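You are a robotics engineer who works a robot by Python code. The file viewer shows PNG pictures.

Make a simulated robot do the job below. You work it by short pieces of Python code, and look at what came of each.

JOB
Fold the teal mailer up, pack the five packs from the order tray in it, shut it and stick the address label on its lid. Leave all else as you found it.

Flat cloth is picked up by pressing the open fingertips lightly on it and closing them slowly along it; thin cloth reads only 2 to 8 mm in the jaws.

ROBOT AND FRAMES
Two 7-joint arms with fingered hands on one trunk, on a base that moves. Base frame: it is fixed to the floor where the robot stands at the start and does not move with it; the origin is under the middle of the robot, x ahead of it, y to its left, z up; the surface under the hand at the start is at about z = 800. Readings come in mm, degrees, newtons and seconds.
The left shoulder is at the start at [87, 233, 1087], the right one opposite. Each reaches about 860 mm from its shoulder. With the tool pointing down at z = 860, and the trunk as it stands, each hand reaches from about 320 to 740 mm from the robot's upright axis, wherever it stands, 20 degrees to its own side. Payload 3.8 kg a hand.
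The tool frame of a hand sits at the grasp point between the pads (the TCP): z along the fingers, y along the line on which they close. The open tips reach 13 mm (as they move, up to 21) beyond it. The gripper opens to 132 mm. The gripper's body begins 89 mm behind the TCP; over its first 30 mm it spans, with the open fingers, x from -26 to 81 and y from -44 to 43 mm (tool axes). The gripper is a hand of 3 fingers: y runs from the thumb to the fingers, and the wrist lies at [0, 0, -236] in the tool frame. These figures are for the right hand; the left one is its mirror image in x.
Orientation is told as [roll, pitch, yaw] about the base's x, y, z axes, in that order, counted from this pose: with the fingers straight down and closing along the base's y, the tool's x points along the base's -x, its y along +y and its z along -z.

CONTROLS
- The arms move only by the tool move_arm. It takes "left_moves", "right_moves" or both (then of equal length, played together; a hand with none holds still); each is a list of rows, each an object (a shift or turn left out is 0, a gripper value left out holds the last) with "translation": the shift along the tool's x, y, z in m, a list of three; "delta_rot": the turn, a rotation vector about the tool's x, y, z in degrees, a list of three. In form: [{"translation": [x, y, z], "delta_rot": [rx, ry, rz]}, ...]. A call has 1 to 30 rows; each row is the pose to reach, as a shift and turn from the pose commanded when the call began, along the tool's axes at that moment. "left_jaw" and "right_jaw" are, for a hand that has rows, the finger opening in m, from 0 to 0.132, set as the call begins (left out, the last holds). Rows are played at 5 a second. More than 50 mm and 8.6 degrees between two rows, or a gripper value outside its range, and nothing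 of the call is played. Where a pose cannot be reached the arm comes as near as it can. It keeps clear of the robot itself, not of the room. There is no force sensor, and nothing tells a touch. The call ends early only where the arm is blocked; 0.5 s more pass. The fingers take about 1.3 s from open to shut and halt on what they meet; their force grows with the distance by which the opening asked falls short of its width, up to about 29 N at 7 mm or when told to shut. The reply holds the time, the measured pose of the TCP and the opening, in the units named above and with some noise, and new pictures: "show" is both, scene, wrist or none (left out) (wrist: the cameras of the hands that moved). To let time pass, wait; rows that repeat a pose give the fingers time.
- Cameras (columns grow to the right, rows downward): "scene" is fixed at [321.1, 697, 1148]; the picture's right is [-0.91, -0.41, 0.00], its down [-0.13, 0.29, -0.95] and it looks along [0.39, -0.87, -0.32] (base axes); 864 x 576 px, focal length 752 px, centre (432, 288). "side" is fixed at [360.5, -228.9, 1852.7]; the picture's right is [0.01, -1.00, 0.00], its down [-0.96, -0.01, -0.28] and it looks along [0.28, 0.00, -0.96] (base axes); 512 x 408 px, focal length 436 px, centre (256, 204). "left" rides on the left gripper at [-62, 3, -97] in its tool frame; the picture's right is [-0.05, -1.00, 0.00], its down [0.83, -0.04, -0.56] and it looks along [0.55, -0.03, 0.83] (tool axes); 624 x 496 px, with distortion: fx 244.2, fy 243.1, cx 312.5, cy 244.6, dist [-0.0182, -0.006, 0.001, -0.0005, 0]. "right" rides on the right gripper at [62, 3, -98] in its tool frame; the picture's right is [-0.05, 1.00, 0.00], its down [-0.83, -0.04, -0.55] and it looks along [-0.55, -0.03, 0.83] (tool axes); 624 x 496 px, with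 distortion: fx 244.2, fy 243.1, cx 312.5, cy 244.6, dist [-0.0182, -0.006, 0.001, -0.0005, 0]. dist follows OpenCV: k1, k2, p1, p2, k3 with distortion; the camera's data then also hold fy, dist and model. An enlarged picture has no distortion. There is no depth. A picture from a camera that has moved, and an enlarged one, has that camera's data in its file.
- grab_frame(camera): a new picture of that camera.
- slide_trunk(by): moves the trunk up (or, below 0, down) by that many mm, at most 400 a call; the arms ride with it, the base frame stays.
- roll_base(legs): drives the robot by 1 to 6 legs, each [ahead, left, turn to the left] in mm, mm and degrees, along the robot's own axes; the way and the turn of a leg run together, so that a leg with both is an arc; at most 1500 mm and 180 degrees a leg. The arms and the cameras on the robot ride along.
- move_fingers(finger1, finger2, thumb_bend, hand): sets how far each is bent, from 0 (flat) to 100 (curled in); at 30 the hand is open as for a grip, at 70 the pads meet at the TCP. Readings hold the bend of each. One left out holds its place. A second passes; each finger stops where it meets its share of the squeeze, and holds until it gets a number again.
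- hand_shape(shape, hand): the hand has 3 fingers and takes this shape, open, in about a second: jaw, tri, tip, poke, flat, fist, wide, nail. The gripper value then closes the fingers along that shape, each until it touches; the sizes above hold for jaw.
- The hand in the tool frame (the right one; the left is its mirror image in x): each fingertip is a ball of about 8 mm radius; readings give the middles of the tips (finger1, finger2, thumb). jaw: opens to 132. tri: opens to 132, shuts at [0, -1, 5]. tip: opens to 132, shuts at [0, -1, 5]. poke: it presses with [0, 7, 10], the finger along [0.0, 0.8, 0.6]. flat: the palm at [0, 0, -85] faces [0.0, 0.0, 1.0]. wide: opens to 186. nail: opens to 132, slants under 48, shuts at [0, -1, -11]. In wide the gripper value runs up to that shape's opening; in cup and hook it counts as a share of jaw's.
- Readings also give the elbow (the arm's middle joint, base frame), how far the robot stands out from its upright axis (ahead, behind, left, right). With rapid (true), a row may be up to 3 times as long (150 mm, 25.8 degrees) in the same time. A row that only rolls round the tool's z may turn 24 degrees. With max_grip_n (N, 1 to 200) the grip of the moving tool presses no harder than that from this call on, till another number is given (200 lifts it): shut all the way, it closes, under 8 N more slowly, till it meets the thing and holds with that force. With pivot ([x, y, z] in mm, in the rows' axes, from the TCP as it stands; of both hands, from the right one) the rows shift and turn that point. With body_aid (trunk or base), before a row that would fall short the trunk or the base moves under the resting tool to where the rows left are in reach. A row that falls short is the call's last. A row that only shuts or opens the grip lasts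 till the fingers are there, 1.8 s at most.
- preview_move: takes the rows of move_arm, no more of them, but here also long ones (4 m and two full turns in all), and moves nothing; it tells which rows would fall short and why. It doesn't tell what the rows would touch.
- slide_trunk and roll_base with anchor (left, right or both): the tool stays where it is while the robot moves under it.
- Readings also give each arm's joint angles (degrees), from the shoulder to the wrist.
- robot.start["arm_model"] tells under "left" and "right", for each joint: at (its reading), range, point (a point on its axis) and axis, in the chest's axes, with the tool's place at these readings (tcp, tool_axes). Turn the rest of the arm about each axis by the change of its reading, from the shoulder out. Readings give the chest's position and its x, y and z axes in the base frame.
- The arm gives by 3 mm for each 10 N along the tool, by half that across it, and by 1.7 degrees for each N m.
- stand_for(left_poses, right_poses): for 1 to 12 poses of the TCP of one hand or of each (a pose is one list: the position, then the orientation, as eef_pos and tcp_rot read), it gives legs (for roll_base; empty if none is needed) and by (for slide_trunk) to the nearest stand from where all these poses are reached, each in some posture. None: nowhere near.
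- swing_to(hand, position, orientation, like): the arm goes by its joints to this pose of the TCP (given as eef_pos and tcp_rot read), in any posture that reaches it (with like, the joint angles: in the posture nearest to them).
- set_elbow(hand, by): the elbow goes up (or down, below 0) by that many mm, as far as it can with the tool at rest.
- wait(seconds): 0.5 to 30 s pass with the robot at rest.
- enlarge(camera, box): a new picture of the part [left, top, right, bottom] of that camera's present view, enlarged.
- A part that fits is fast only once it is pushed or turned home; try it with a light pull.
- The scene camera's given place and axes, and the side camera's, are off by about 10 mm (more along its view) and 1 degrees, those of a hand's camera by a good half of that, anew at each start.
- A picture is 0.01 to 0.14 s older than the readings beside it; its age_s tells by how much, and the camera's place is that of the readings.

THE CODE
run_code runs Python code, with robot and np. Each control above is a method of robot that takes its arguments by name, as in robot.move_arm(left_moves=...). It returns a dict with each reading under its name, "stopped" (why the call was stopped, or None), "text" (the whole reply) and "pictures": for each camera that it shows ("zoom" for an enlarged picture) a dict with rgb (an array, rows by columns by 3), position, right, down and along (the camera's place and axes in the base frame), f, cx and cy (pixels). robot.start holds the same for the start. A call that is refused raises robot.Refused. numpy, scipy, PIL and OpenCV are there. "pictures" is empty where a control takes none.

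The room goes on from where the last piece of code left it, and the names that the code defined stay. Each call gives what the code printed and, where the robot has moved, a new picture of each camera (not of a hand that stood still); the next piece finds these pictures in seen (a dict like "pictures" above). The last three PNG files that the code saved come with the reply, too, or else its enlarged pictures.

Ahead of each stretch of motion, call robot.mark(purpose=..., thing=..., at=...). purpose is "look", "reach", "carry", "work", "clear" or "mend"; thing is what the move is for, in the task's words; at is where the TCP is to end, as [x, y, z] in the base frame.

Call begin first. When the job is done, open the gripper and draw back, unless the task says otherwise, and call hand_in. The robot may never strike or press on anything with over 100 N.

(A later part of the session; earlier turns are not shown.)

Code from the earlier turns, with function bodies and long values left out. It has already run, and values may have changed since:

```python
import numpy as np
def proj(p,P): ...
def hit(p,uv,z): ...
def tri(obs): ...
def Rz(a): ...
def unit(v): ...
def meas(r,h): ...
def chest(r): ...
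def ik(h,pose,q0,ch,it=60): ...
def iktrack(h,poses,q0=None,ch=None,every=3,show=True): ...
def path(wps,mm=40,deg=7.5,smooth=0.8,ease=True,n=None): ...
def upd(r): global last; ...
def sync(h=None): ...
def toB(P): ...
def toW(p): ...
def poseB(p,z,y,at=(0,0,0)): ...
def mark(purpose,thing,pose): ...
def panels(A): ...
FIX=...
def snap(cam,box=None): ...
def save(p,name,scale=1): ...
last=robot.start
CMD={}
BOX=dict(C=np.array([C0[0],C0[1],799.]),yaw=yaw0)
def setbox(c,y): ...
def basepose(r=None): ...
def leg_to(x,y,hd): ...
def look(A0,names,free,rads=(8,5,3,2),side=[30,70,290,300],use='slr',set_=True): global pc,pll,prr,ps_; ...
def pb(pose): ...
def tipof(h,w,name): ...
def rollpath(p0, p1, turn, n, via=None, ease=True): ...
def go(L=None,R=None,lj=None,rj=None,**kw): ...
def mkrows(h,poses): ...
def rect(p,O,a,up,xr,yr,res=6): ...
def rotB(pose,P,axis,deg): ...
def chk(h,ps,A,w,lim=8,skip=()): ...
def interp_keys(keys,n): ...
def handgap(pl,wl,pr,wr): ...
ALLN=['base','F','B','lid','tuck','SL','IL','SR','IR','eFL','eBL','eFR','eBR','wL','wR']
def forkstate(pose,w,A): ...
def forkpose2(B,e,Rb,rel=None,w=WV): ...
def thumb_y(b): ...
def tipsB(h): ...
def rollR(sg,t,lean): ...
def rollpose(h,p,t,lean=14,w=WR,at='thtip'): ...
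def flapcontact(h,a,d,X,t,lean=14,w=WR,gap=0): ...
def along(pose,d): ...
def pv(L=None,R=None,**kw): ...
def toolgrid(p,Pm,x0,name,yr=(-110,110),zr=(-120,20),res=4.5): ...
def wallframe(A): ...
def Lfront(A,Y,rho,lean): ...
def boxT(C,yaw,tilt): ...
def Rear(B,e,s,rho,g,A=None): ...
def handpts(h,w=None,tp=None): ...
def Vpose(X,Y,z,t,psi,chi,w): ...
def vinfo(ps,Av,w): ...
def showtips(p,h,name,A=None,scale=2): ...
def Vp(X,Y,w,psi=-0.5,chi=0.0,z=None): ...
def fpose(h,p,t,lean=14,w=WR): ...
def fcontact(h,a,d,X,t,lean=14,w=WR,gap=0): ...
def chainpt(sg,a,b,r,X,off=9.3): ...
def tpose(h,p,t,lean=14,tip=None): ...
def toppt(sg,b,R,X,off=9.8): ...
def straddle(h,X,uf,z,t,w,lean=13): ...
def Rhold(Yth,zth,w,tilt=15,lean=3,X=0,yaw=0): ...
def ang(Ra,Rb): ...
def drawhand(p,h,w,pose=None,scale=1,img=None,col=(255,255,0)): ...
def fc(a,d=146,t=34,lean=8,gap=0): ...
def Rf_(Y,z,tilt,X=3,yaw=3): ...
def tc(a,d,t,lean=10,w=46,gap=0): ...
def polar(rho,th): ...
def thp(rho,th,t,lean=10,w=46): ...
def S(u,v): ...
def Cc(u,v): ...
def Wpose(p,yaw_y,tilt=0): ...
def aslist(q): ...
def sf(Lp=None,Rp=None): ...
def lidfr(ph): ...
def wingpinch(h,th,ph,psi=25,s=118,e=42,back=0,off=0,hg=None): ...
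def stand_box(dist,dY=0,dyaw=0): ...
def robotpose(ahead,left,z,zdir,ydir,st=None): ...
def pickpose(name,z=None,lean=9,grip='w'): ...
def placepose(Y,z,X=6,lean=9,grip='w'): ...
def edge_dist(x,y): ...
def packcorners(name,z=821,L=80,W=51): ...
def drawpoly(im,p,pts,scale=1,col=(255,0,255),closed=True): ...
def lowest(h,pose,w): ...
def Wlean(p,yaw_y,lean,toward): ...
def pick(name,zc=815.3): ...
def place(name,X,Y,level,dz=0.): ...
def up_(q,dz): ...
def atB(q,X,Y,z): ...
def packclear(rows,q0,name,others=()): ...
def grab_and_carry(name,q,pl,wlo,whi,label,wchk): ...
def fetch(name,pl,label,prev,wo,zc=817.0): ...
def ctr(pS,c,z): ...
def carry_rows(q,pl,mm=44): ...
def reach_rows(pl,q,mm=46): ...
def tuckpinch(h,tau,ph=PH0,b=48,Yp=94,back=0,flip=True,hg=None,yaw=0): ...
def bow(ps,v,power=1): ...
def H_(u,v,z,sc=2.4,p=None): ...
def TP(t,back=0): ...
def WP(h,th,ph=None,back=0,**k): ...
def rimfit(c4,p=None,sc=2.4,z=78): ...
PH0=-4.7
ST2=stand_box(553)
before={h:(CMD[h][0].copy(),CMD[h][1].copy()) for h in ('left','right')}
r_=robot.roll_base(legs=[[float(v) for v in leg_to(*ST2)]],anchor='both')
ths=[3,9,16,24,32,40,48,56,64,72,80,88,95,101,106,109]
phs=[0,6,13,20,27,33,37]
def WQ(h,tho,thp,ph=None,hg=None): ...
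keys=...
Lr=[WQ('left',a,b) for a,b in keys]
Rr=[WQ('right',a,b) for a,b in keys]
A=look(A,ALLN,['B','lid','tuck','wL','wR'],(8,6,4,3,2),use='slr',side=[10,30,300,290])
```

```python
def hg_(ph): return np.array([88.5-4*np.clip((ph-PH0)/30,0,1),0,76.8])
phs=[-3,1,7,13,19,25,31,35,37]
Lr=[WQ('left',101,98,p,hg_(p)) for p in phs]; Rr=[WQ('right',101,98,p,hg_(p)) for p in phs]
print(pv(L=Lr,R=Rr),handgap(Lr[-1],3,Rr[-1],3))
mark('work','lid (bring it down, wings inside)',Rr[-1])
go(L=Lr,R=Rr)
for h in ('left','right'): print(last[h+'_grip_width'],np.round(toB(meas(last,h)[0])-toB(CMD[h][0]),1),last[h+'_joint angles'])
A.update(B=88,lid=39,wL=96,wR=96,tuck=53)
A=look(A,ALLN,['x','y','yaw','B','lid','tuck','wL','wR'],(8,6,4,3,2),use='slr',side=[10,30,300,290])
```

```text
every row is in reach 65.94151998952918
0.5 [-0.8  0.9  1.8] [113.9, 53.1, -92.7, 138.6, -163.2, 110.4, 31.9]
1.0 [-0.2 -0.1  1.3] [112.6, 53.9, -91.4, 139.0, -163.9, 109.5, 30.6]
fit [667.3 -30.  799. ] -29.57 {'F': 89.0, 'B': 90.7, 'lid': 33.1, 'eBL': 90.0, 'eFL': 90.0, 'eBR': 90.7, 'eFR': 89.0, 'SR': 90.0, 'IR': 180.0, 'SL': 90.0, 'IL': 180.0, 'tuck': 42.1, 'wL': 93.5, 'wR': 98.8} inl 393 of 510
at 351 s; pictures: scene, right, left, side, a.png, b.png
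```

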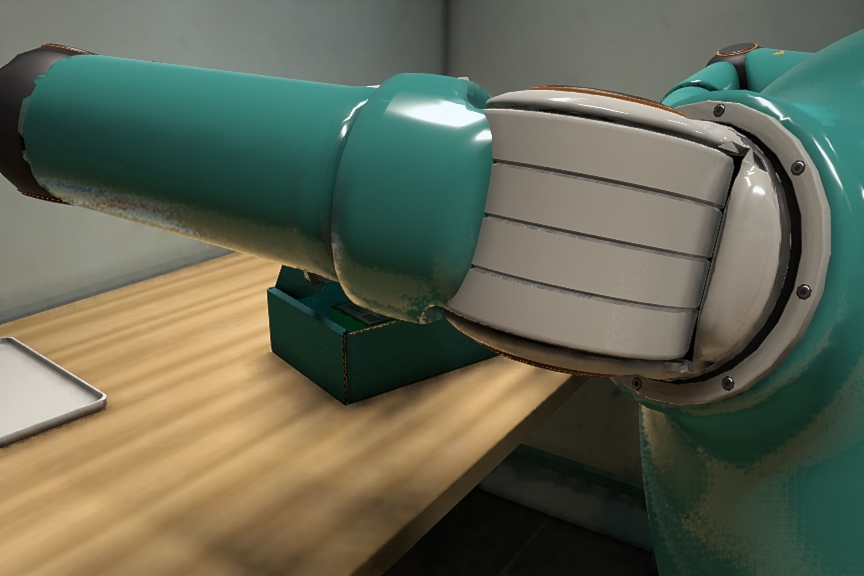

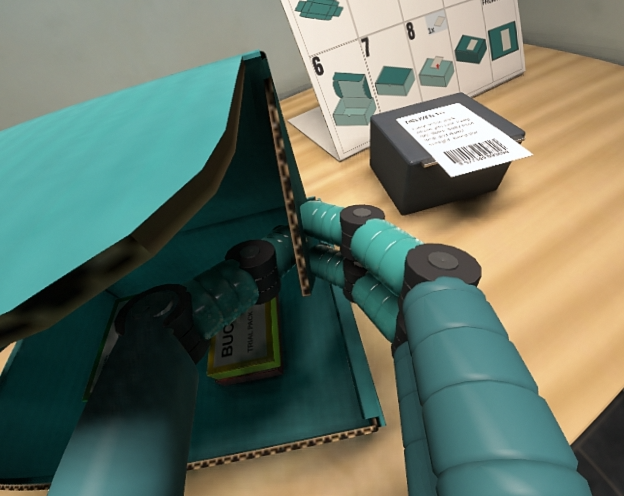

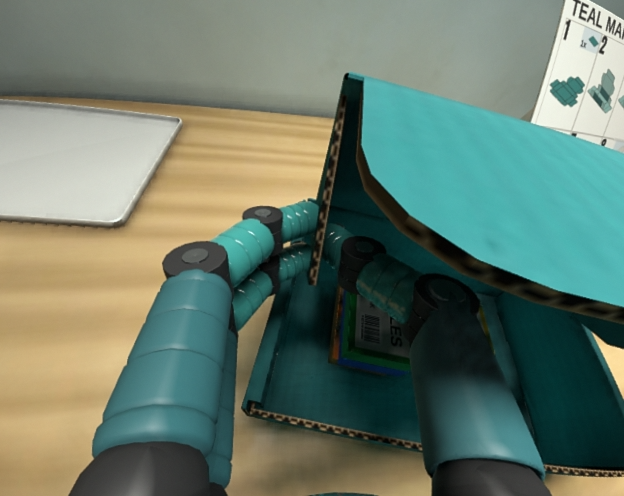

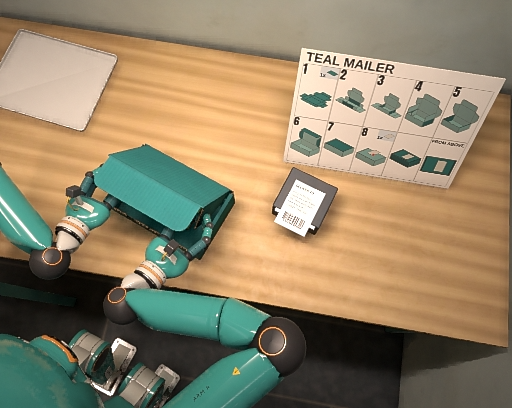

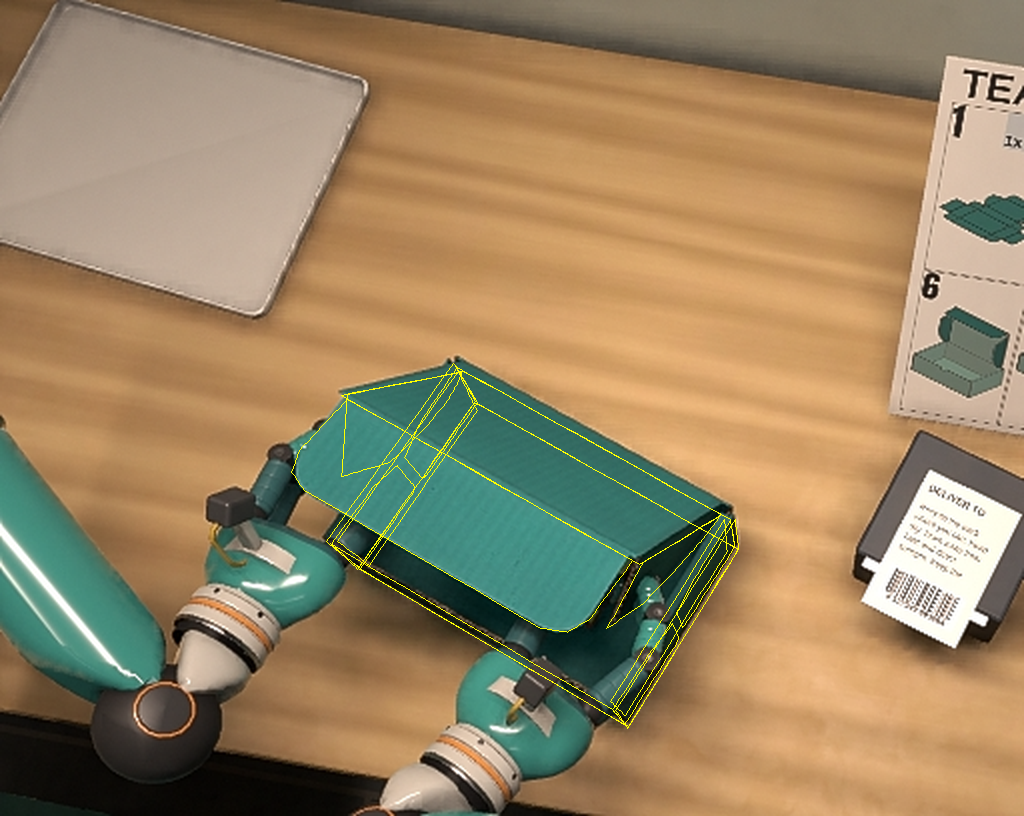

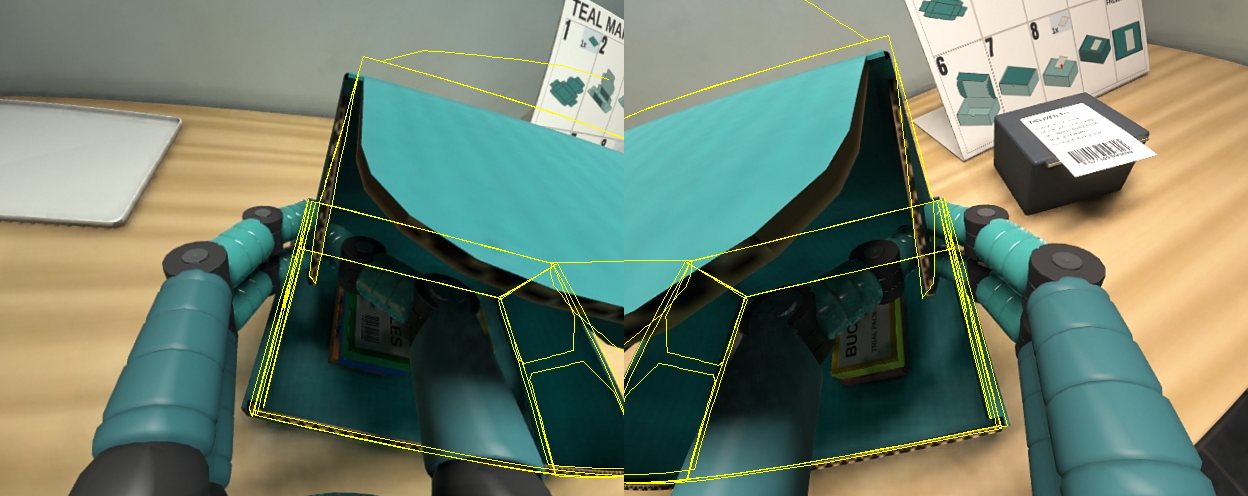

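```python
import inspect
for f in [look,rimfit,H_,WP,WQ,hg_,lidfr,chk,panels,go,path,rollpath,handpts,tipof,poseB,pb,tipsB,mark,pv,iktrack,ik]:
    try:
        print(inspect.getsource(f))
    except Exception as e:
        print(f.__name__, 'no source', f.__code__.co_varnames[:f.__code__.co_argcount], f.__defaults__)
print(BOX, A, FIX)
for c in ['side','scene','left','right']:
    p=snap(c,None) if False else None
```

```text
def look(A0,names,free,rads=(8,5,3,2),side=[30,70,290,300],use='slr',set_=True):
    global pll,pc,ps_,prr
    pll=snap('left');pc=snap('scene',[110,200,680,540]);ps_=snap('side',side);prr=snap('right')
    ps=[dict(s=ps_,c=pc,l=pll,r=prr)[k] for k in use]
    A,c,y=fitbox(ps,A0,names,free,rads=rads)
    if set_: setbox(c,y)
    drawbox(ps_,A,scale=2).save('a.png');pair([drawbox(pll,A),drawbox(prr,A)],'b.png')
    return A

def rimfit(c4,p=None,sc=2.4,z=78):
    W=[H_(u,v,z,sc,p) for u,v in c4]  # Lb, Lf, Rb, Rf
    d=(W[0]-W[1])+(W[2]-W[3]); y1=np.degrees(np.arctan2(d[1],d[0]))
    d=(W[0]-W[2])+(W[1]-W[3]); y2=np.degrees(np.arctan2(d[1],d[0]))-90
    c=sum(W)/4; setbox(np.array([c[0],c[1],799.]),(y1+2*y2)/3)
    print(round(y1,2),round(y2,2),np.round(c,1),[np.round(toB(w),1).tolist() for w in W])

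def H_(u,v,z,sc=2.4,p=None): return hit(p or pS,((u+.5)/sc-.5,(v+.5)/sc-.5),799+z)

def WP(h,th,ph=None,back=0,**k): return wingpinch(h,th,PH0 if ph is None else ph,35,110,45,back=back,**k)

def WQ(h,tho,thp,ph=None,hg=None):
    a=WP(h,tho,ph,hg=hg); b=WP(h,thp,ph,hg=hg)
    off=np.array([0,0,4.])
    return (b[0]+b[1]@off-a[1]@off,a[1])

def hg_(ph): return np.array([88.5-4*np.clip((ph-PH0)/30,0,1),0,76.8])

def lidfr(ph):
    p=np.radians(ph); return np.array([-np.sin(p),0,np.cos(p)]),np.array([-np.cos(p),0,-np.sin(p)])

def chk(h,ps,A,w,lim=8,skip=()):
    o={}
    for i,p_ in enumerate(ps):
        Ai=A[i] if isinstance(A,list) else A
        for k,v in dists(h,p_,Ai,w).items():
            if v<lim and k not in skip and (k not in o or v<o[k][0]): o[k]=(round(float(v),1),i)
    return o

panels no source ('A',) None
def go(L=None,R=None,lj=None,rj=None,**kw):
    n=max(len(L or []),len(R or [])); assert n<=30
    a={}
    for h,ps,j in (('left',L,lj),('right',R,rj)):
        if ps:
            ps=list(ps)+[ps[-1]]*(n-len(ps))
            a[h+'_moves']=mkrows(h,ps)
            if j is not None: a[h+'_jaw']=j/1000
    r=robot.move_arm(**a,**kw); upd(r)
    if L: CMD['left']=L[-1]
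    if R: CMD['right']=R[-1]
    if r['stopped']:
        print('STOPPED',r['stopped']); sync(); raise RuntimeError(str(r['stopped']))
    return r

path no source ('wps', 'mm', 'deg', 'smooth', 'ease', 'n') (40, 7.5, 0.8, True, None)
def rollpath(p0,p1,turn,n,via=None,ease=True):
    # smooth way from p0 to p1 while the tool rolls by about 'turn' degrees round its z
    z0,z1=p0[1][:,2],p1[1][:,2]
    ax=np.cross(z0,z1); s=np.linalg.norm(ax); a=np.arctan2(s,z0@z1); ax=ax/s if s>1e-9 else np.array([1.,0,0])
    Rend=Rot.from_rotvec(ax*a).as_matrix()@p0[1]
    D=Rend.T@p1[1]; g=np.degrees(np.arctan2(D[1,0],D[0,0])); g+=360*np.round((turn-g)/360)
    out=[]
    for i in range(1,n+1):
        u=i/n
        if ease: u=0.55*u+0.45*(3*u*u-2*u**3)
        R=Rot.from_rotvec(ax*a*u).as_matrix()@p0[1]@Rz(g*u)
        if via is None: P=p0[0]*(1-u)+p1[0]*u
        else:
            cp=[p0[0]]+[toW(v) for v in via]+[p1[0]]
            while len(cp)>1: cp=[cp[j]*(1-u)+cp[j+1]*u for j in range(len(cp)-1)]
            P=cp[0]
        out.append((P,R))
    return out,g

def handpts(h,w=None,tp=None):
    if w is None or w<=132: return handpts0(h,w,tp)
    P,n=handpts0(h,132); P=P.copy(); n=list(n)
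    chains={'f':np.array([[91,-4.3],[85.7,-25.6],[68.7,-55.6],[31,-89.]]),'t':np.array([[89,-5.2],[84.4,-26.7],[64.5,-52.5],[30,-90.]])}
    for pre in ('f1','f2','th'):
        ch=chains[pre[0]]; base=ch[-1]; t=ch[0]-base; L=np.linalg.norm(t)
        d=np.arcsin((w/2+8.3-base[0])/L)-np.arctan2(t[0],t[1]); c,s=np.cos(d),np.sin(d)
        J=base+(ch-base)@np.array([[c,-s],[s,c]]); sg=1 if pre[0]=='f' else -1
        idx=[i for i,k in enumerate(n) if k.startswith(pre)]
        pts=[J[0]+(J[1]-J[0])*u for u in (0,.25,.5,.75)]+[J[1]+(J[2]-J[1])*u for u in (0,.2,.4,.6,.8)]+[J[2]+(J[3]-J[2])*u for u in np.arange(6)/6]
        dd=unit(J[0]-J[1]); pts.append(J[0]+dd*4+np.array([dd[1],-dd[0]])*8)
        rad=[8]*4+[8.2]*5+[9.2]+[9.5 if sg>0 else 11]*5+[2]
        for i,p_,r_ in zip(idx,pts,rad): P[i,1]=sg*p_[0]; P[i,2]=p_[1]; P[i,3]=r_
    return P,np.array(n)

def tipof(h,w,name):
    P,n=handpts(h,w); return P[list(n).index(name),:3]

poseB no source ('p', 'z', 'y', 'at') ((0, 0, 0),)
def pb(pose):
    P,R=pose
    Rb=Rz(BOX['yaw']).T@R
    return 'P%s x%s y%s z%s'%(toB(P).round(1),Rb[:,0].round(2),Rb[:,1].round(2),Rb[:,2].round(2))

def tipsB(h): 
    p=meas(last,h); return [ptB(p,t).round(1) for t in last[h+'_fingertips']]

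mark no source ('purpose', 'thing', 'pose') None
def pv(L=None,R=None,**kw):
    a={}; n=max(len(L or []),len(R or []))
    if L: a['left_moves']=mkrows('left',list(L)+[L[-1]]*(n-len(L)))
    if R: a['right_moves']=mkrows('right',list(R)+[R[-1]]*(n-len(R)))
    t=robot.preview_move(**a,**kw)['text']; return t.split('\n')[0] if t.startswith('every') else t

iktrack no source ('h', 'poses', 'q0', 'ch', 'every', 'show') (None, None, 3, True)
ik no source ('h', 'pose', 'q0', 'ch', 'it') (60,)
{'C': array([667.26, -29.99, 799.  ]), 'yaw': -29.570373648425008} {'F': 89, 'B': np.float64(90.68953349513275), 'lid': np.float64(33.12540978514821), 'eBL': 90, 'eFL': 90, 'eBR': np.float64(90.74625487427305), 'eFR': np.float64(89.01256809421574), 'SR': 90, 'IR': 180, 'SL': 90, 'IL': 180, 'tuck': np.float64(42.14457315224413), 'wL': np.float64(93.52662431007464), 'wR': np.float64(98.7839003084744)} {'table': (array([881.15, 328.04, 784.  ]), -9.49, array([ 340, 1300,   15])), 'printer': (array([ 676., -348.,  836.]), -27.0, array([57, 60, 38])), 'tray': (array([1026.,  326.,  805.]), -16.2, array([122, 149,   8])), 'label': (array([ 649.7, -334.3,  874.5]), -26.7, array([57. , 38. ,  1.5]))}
at 351 s; pictures: none, as the robot has not moved
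```

```python
pS=snap('side',[90,130,240,260]); save(pS,'a.png',2.4)
pc=snap('scene',[200,220,600,520]); save(pc,'b.png',1.3)
pll=snap('left'); prr=snap('right')
from PIL import Image
im=Image.fromarray(np.hstack([pll['rgb'],prr['rgb']])); im.save('c.png')
print(pS['rgb'].shape, pc['rgb'].shape)
for h in ('left','right'): print(h,pb(meas(last,h)),tipsB(h),last[h+'_joints'] if h+'_joints' in last else '')
print([k for k in last.keys()])
```

```text
(408, 512, 3) (576, 864, 3)
left P[-16.2 110.9 140.9] x[-0.29 -0.16 -0.94] y[-0.16  0.98 -0.11] z[ 0.94  0.12 -0.31] [array([ -9.3, 120.2, 150.5]), array([-15.6, 118.2, 127.6]), array([-12.6, 105.7, 140.1])] 
right P[ -13.8 -107.7  140.4] x[ 0.3  -0.15  0.94] y[-0.14 -0.98 -0.12] z[ 0.94 -0.09 -0.32] [array([  -7. , -115. ,  149.4]), array([ -13.2, -112.9,  126.9]), array([ -9.7, -99.6, 140.8])] 
['stopped', 'text', 't', 'left_eef_pos', 'left_tcp_rot', 'left_grip_width', 'left_shape', 'left_bend', 'left_fingertips', 'left_joint angles', 'left_elbow', 'right_eef_pos', 'right_tcp_rot', 'right_grip_width', 'right_shape', 'right_bend', 'right_fingertips', 'right_joint angles', 'right_elbow', "left joints allow a turn about the tool's z of", "right joints allow a turn about the tool's z of", 'trunk travel left (down, up)', 'robot x, y, heading', 'stands out', 'chest position', 'chest axes', 'pictures']
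at 351 s; pictures: a.png, b.png, c.png
```

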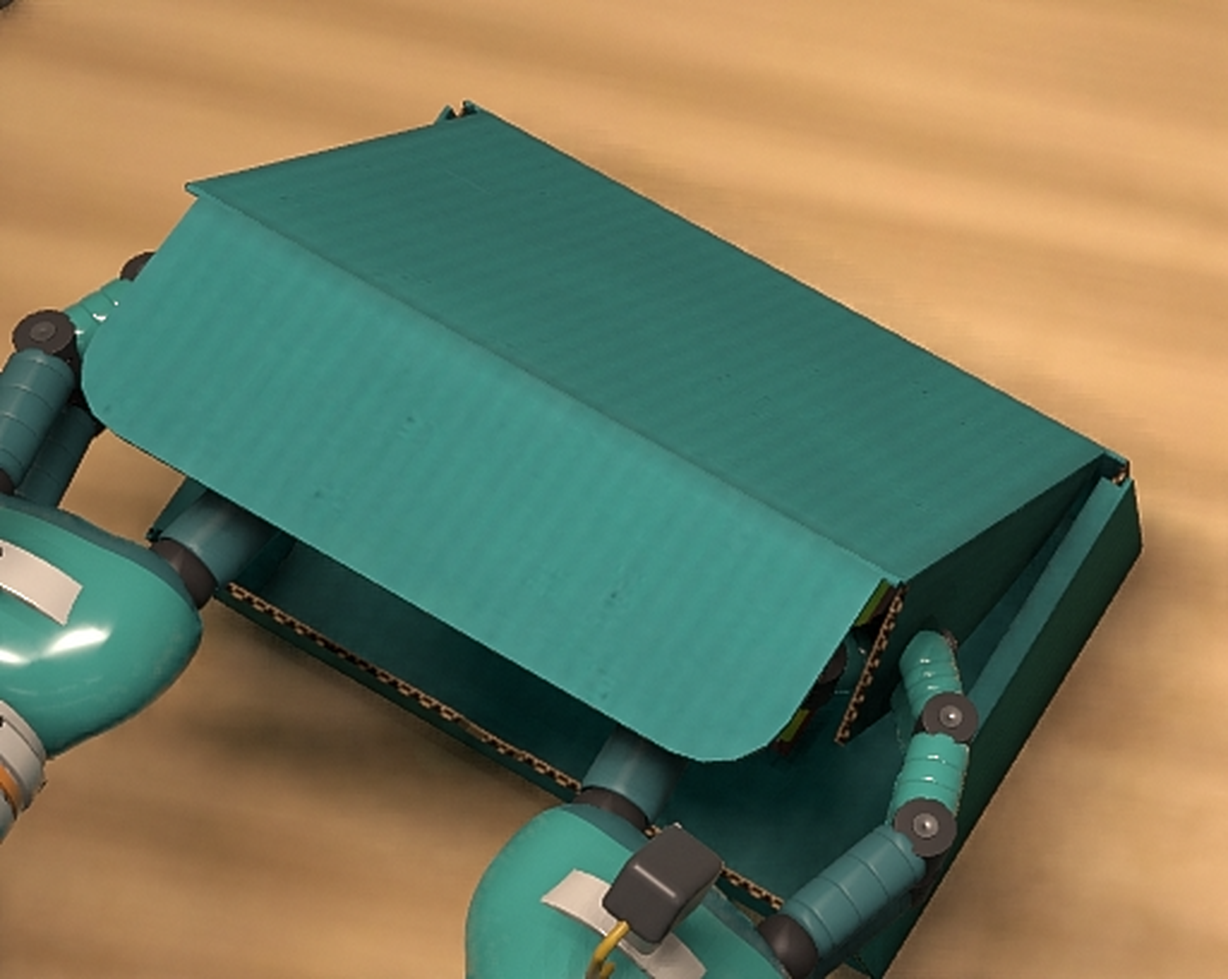

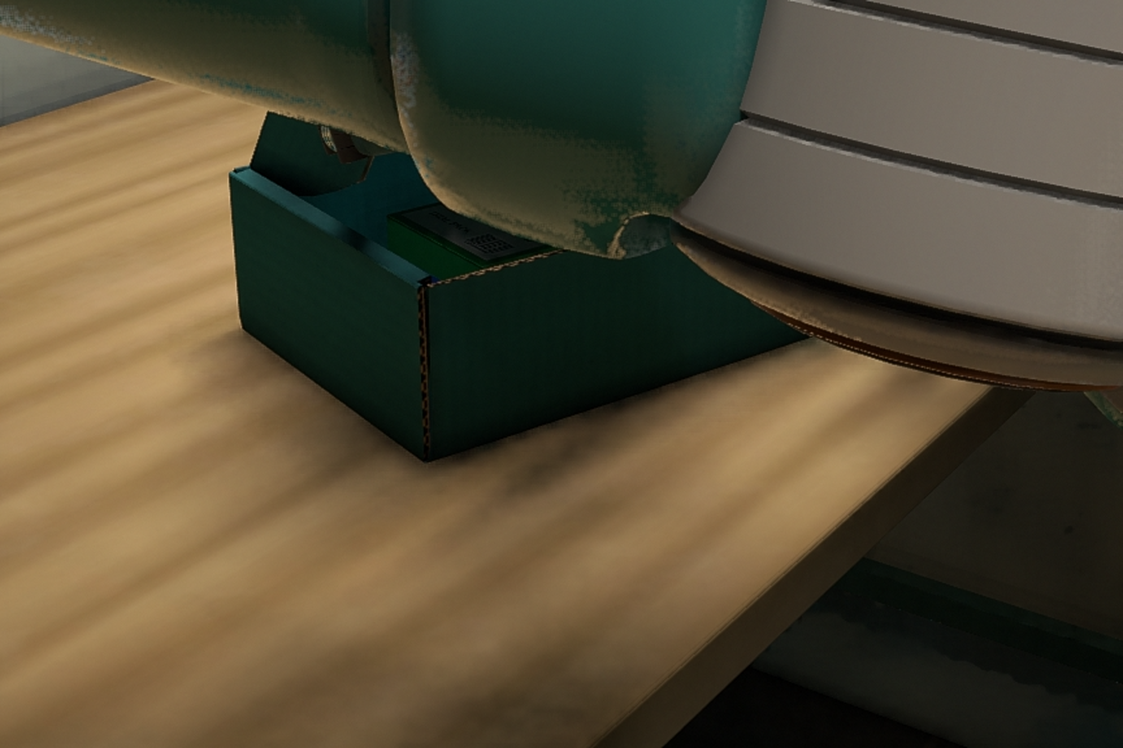

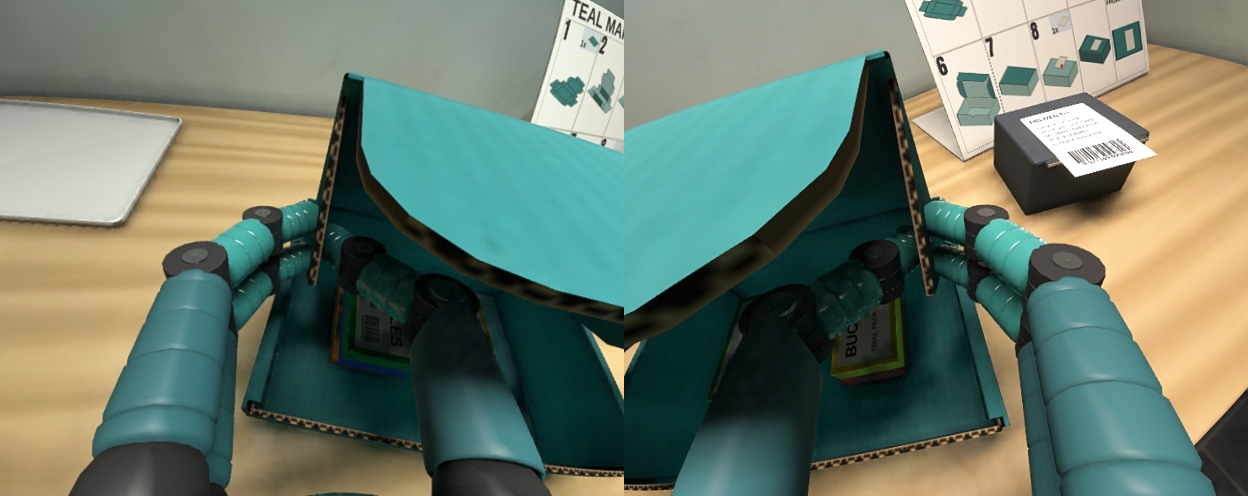

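```python
pS=snap('side',[90,140,250,268]); save(pS,'a.png',2.4)
print(panels(A).keys() if isinstance(panels(A),dict) else type(panels(A)))
P=panels(A)
for k in ('lid','tuck','wL','wR','F'):
    print(k,np.round(P[k],1).tolist() if not isinstance(P[k],tuple) else P[k])
pl2=snap('left',[200,40,560,470]); pr2=snap('right',[60,30,420,480])
save(pl2,'b.png',1.6); save(pr2,'c.png',1.6)
print(pl2['rgb'].shape,pr2['rgb'].shape)
```

```text
dict_keys(['base', 'F', 'B', 'lid', 'tuck', 'eFL', 'eBL', 'wL', 'SL', 'IL', 'eFR', 'eBR', 'wR', 'SR', 'IR'])
lid [[81.1, -115.5, 77.0], [-8.0, -115.5, 209.9], [-8.0, 115.5, 209.9], [81.1, 115.5, 77.0]]
tuck [[-8.0, -110.5, 209.9], [-55.0, -110.5, 221.7], [-69.6, -104.0, 225.3], [-75.9, -89.0, 226.9], [-75.9, 89.0, 226.9], [-69.6, 104.0, 225.3], [-55.0, 110.5, 221.7], [-8.0, 110.5, 209.9]]
wL [[79.7, 115.5, 79.1], [69.1, 114.8, 74.3], [55.2, 114.1, 73.5], [25.0, 112.8, 80.9], [-12.5, 111.5, 99.2], [-45.9, 111.5, 149.0], [-4.3, 115.5, 204.5]]
wR [[79.7, -115.5, 79.1], [69.1, -113.7, 74.4], [55.4, -111.9, 73.6], [25.4, -108.7, 81.2], [-11.9, -105.5, 99.5], [-45.3, -105.5, 149.4], [-4.3, -115.5, 204.5]]
F [[-83.3, -123.0, 76.5], [-82.0, -123.0, 1.5], [-82.0, 123.0, 1.5], [-83.3, 123.0, 76.5]]
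(497, 624, 3) (497, 624, 3)
at 351 s; pictures: a.png, b.png, c.png
```

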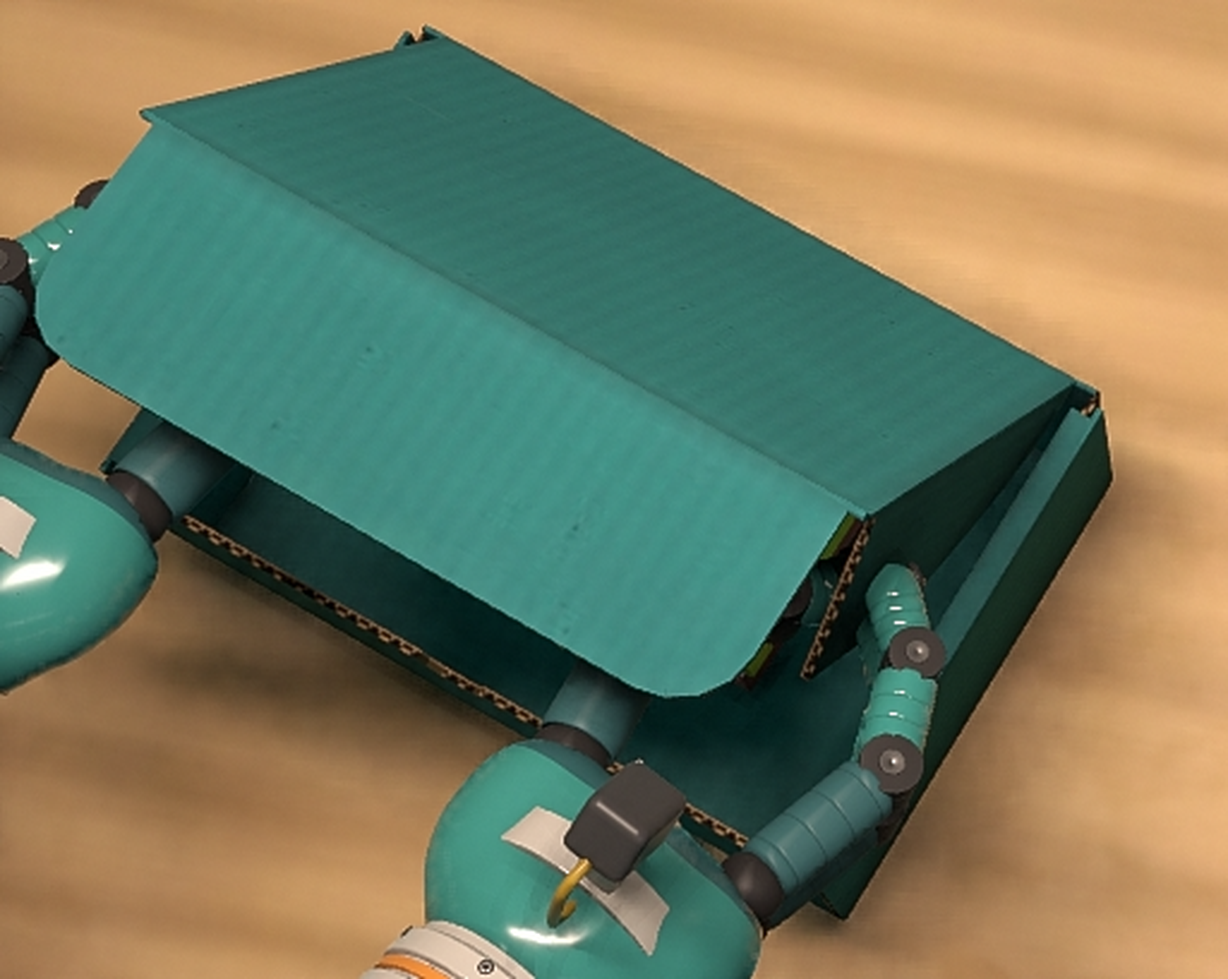

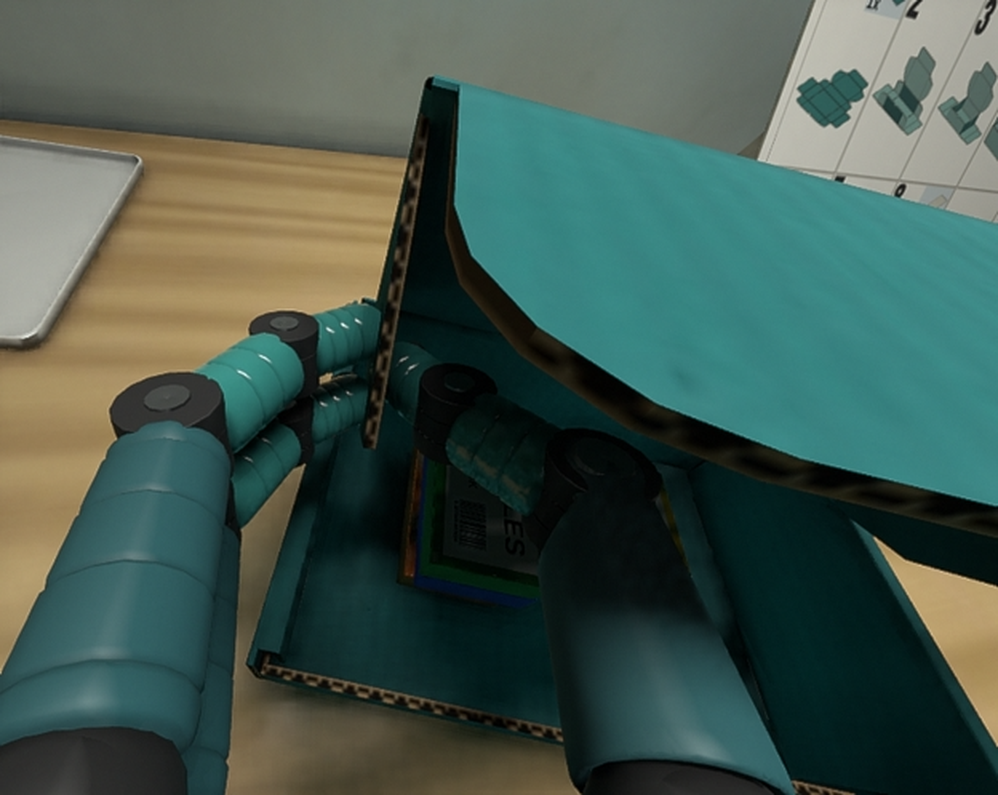

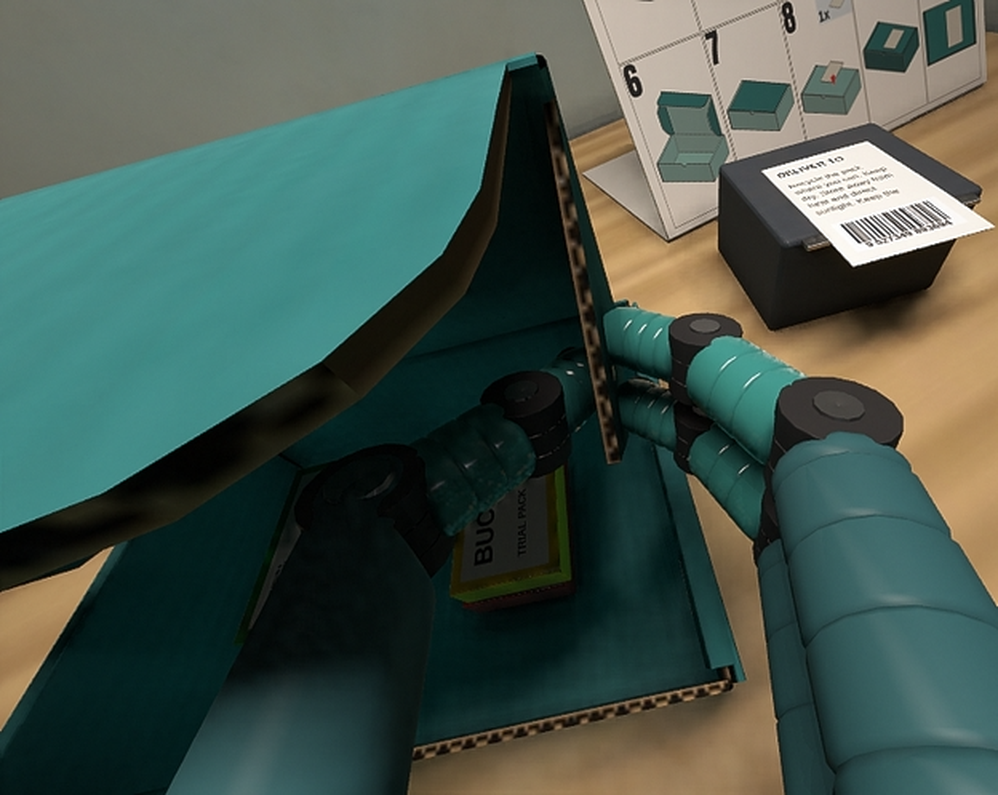

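```python
def px(u,v,sc): return ((u+.5)/sc-.5,(v+.5)/sc-.5)
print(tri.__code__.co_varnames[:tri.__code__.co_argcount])
for nm,p,uv,sc in (('Lf-left',pl2,(249,665),1.6),('Rf-right',pr2,(745,680),1.6),('Lf-side',pS,(101,468),2.4),('Lb-side',pS,(405,33),2.4),('Rb-side',pS,(1100,410),2.4)):
    w=hit(p,px(*uv,sc),799+78); print(nm,w.round(1),toB(w).round(1))
w=hit(pS,px(848,918,2.4),799); print('Rf bottom',w.round(1),toB(w).round(1))
def tri2(obs):
    M=np.zeros((3,3)); b=np.zeros(3); rays=[]
    for p,uv in obs:
        o=np.array(p['position'],float); d=unit(hit(p,uv,799 if hit(p,uv,799) is not None else 0)-o)
        Q=np.eye(3)-np.outer(d,d); M+=Q; b+=Q@o; rays.append((o,Q))
    x=np.linalg.solve(M,b); return x,[round(float(np.linalg.norm(Q@(x-o))),1) for o,Q in rays]
for nm,obs in (('lidL',[(pl2,px(431,78,1.6)),(pS,px(141,111,2.4))]),('lidR',[(pr2,px(541,56,1.6)),(pS,px(870,519,2.4))]),('wingR',[(pr2,px(614,463,1.6)),(pS,px(808,678,2.4))]),('Lf',[(pl2,px(249,665,1.6)),(pS,px(101,468,2.4))])):
    x,e=tri2(obs); print(nm,toB(x).round(1),e)
```

```text
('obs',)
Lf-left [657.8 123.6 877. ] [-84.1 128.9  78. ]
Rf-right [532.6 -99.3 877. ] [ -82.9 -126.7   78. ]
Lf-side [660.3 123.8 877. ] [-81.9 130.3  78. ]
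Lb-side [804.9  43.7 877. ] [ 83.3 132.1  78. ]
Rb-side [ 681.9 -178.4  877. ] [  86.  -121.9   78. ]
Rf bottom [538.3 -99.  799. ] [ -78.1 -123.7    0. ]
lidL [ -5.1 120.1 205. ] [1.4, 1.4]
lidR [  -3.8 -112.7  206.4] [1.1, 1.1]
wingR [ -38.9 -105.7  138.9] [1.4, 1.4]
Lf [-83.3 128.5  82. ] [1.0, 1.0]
at 351 s; pictures: none, as the robot has not moved
```

```python
c=toW(np.array([0,1.5,0.])); setbox(np.array([c[0],c[1],799.]),-29.4)
print(BOX)
cr=np.array([-4.5,205.7])
for t in (35,40,45,50,55):
    a=np.radians(34.6+t); e=cr+70*np.array([-np.sin(a),np.cos(a)])
    o=[]
    for p,sc,Y in ((pS,2.4,80),(pS,2.4,-80),(pl2,1.6,89),(pr2,1.6,-89)):
        uv=np.array(proj(p,toW(np.array([e[0],Y,e[1]])))).ravel()[:2]; o.append(((uv+.5)*sc-.5).round(0).tolist())
    print(t,e.round(1),o)
```

```text
{'C': array([668.  , -28.69, 799.  ]), 'yaw': -29.4}
35 [-70.1 230.1] [[89.0, 348.0], [610.0, 648.0], [1448.0, -16.0], [-3868.0, -688.0]]
40 [-72.  224.3] [[92.0, 361.0], [610.0, 660.0], [1183.0, 202.0], [-1339.0, 210.0]]
45 [-73.4 218.3] [[97.0, 373.0], [611.0, 670.0], [998.0, 337.0], [-543.0, 458.0]]
50 [-74.2 212.3] [[103.0, 383.0], [614.0, 678.0], [866.0, 422.0], [-165.0, 554.0]]
55 [-74.5 206.2] [[109.0, 391.0], [617.0, 685.0], [769.0, 474.0], [50.0, 594.0]]
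at 351 s; pictures: none, as the robot has not moved
```

```python
A.update(B=88.0,lid=36.6,tuck=52,wL=92,wR=96)
P=panels(A); print(np.round(P['lid'],1).tolist()); print(np.round(P['wR'],1).tolist())
for h in ('left','right'): print(h,pb(CMD[h]),np.round(last[h+'_joint angles']),last[h+'_elbow'])
print([ (j['range']) for j in robot.start['arm_model']['right']['joints']] if 'joints' in robot.start['arm_model']['right'] else robot.start['arm_model']['right'])
print(last['trunk travel left (down, up)'],last['chest position'])
def tiltpose(h,p,tilt,yaw=0,roll=0):
    # tool pointing down, leaning forward (tips away from the robot) by tilt, heading yaw; y across
    t=np.radians(tilt); z=np.array([np.sin(t),0,-np.cos(t)]); y=np.array([0,1. if h=='left' else -1.,0])
    z=Rz(yaw)@z; y=Rz(yaw)@y
    P_,R_=poseB(p,z,y); return (P_,R_@Rz(roll))
for tilt in (0,10,20):
    T=tiltpose('right',[30,-55,193],tilt)
    q,e,pts=ik('right',T,np.array([60,30,-60,80,-120,80,-15.]),chest(last)); print(tilt,np.round(q),np.round(e,2),chk('right',[T],A,0,lim=20))
    print(pv(None,[T]))
```

```text
[[84.6, -115.5, 77.0], [-6.2, -115.5, 208.7], [-6.2, 115.5, 208.7], [84.6, 115.5, 77.0]]
[[83.2, -115.5, 79.0], [72.7, -114.3, 74.2], [58.9, -113.0, 73.1], [28.6, -110.8, 80.2], [-9.0, -108.7, 98.0], [-43.1, -108.7, 147.4], [-2.5, -115.5, 203.3]]
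left P[-15.1 108.5 139.1] x[-0.3  -0.16 -0.94] y[-0.16  0.98 -0.11] z[ 0.94  0.11 -0.32] [ 114.   53.  -93.  139. -163.  110.   32.] [703.3, 362.1, 1096.9]
right P[ -14.  -109.   139.1] x[ 0.3  -0.15  0.94] y[-0.15 -0.98 -0.11] z[ 0.94 -0.1  -0.32] [ 113.   54.  -91.  139. -164.  110.   31.] [345.3, -265.0, 1094.4]
{'at': [23.23, 128.18, 25.27, 109.5, -49.6, 93.31, 127.37], 'range': [[-66.0, 170.0], [-23.0, 147.0], [-147.0, 147.0], [2.0, 144.0], [-164.0, 164.0], [-115.0, 115.0], [-172.0, 172.0]], 'point': [[20.0, -173.9, 0.0], [28.1, -242.4, 1.6], [14.4, -319.3, 58.7], [2.4, -488.0, 211.0], [70.1, -449.0, 273.0], [208.2, -326.7, 356.3], [233.1, -326.7, 307.2]], 'axis': [[0.0, -0.9553, 0.2955], [-0.9189, -0.1166, -0.3769], [-0.1413, -0.7947, 0.5904], [-0.7253, 0.489, 0.4846], [0.6823, 0.6044, 0.4113], [-0.5399, 0.7959, -0.2739], [0.4527, 0.0003, -0.8917]], 'slides': [False, False, False, False, False, False, False], 'tcp': [315.2, -326.7, 145.5], 'tool_axes': [[-0.8917, 0.0019, -0.4527], [0.0016, 1.0, 0.0011], [0.4527, 0.0003, -0.8917]]}
[-371.0, 111.0] [226.6, 218.7, 1069.1]
0 [126.  42. -70.  70. -80. 103. -32.] 0.18 {'lid': (-1.3, 0), 'tuck': (12.4, 0)}
every row is in reach
10 [121.  45. -63.  83. -91. 102. -25.] 0.28 {'lid': (-1.6, 0), 'tuck': (10.1, 0)}
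every row is in reach
20 [ 118.   48.  -60.   94. -100.  100.  -19.] 0.26 {'lid': (-1.4, 0), 'tuck': (5.8, 0), 'wR': (19.8, 0)}
every row is in reach
at 351 s; pictures: scene, side
```

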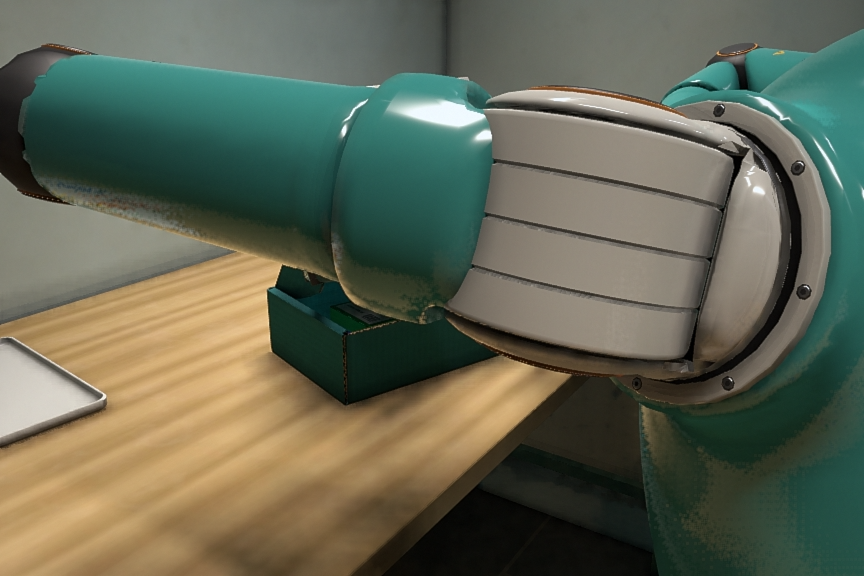

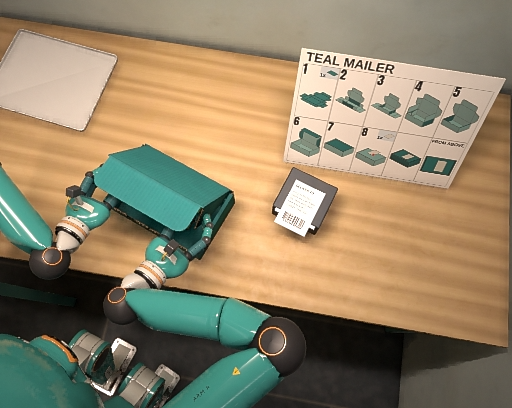

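```python
def tp(h,p,tilt,yaw=0,roll=0):
    s=1 if h=='left' else -1
    return tiltpose(h,[p[0],s*p[1],p[2]],tilt,s*yaw,s*roll)
print(pb(tp('right',[-14,109,139],71.3,6,9)))
print(pb(tp('right',[-14,109,139],71.3,6,-9)))
A.update(wR=89)
wps=[CMD['right'],tp('right',[-44,115,121],58,7,4),tp('right',[-46,160,127],52,18,0),tp('right',[-22,186,175],42,20,0),tp('right',[18,160,228],25,12,0),tp('right',[42,90,228],14,3,0),tp('right',[42,58,208],10,0,0)]
PR=path(wps,mm=26,deg=7)
print(len(PR))
for i,p_ in enumerate(PR): print(i,toB(p_[0]).round(0),chk('right',[p_],A,30 if i<6 else 10,lim=22),round(handgap(CMD['left'],0,p_,30)[0] if isinstance(handgap(CMD['left'],0,p_,30),tuple) else handgap(CMD['left'],0,p_,30)))
iktrack('right',PR,np.array(last['right_joint angles']),chest(last),2)
print(pv(None,PR))
```

```text
P[ -14. -109.  139.] x[0.33 0.12 0.94] y[-0.05 -0.99  0.15] z[ 0.94 -0.1  -0.32]
P[ -14. -109.  139.] x[ 0.3  -0.19  0.94] y[-0.15 -0.98 -0.15] z[ 0.94 -0.1  -0.32]
15
0 [ -20. -110.  135.] {'tuck': (18.4, 0), 'wR': (5.2, 0)} 68
1 [ -32. -113.  129.] {'tuck': (19.0, 0), 'wR': (10.9, 0)} 72
2 [ -41. -121.  124.] {'tuck': (20.2, 0), 'wR': (10.7, 0)} 76
3 [ -44. -137.  125.] {'wR': (-0.4, 0)} 83
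4 [ -43. -155.  131.] {'wR': (-5.0, 0)} 96
5 [ -36. -169.  146.] {'tuck': (9.1, 0), 'wR': (3.2, 0)} 118
6 [ -26. -178.  166.] {'tuck': (2.1, 0), 'wR': (15.2, 0)} 147
7 [ -13. -178.  186.] {'lid': (11.3, 0), 'tuck': (4.4, 0), 'wR': (17.1, 0)} 167
8 [   1. -171.  205.] {'lid': (15.9, 0), 'tuck': (19.5, 0), 'wR': (20.0, 0)} 173
9 [  14. -158.  220.] {} 176
10 [  24. -139.  227.] {} 170
11 [  33. -116.  227.] {'lid': (21.7, 0), 'wR': (21.7, 0)} 158
12 [ 39. -92. 224.] {} 145
13 [ 42. -69. 214.] {'lid': (19.9, 0)} 127
14 [ 42. -58. 208.] {'lid': (16.8, 0)} 117
r 0 [ 144.   45. -123.  139. -147.   95.   57.] err 0.0 elbow [ 372. -194. 1230.] wrist [ 417.   14. 1020.]
r 2 [ 141.   52. -115.  141. -138.   92.   43.] err 0.0 elbow [ 349. -225. 1220.] wrist [ 413.   10. 1046.]
r 4 [ 141.   59. -109.  139. -127.   91.   40.] err 0.3 elbow [ 318. -248. 1222.] wrist [ 425.   -9. 1076.]
r 6 [ 141.   69. -101.  132. -114.   86.   24.] err 0.1 elbow [ 272. -272. 1226.] wrist [ 450.  -49. 1136.]
r 8 [141.  70. -94. 118. -97.  83.   3.] err 0.0 elbow [ 263. -274. 1228.] wrist [ 496.  -88. 1203.]
r 10 [140.  64. -90. 101. -85.  85. -15.] err 0.0 elbow [ 296. -258. 1229.] wrist [ 553. -106. 1245.]
r 12 [139.  54. -89.  86. -78.  87. -25.] err 0.0 elbow [ 341. -229. 1225.] wrist [ 608.  -95. 1252.]
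r 14 [138.  48. -89.  79. -74.  87. -30.] err 0.0 elbow [ 370. -206. 1216.] wrist [ 640.  -80. 1240.]
every row is in reach
at 351 s; pictures: scene, side
```

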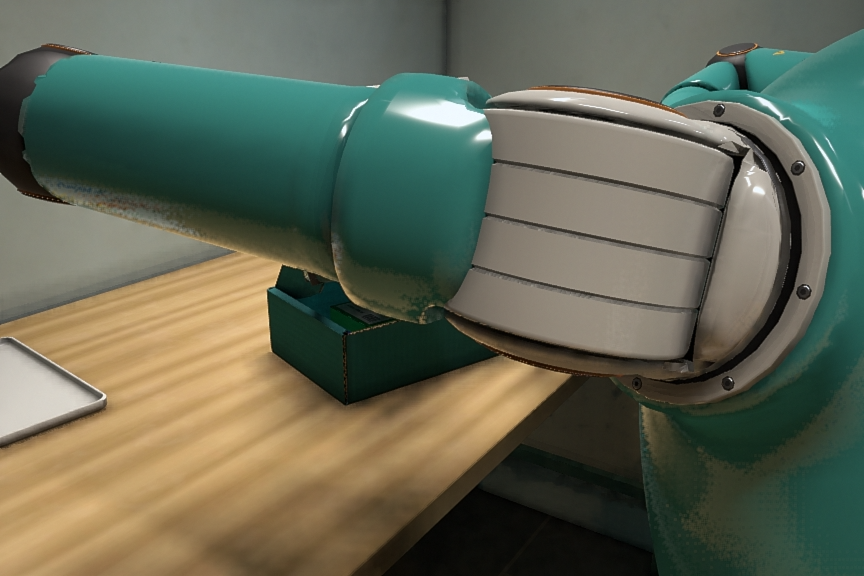

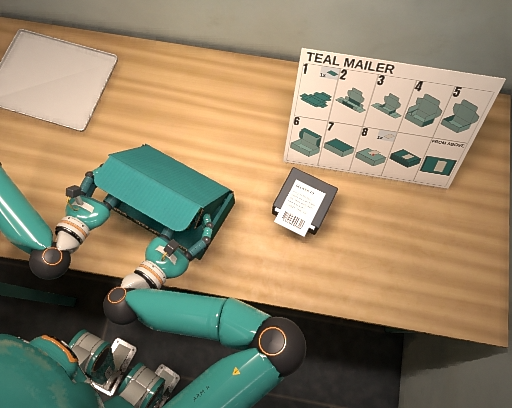

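```python
from scipy.optimize import least_squares
SH={'right':np.array([-546+87.,-233,270]),'left':np.array([-546+87.,233,270])}
ch=chest(last)
for h in ('left','right'):
    q,e,pts=ik(h,CMD[h],np.array(last[h+'_joint angles']),ch); print(h,[toB(p_).round(0).tolist() for p_ in pts])
def wr(pose): return toB(pose[0]-236*pose[1][:,2])
print(wr(CMD['right']),np.linalg.norm(wr(CMD['right'])-SH['right']))
for w in ([-54,114,118,57,5,0],[-58,140,118,54,10,5],[-58,165,122,51,15,8],[-54,185,134,48,18,8],[-40,198,160,42,18,5],[-15,195,195,33,15,2],[15,170,228,24,10,0]):
    p_=tp('right',w[:3],*w[3:]); print(w,chk('right',[p_],A,30,lim=25),round(np.linalg.norm(wr(p_)-SH['right'])))
```

```text
left [[-489.0, 173.0, 261.0], [-462.0, 231.0, 287.0], [-381.0, 250.0, 336.0], [-177.0, 273.0, 435.0], [-178.0, 204.0, 363.0], [-238.0, 81.0, 214.0], [-186.0, 88.0, 196.0]]
right [[-488.0, -175.0, 261.0], [-461.0, -233.0, 287.0], [-380.0, -252.0, 336.0], [-176.0, -276.0, 435.0], [-177.0, -207.0, 363.0], [-237.0, -84.0, 214.0], [-185.0, -90.0, 196.0]]
[-236.58  -84.38  213.52] 273.39931167208834
[-54, 114, 118, 57, 5, 0] {'tuck': (25.0, 0), 'eFR': (24.7, 0), 'wR': (15.4, 0), 'SR': (20.7, 0), 'IR': (23.5, 0)} 250
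[-58, 140, 118, 54, 10, 5] {'wR': (16.5, 0)} 248
[-58, 165, 122, 51, 15, 8] {'wR': (19.2, 0)} 252
[-54, 185, 134, 48, 18, 8] {'wR': (21.2, 0)} 260
[-40, 198, 160, 42, 18, 5] {'tuck': (20.5, 0)} 289
[-15, 195, 195, 33, 15, 2] {'tuck': (23.3, 0)} 350
[15, 170, 228, 24, 10, 0] {} 425
at 351 s; pictures: none, as the robot has not moved
```

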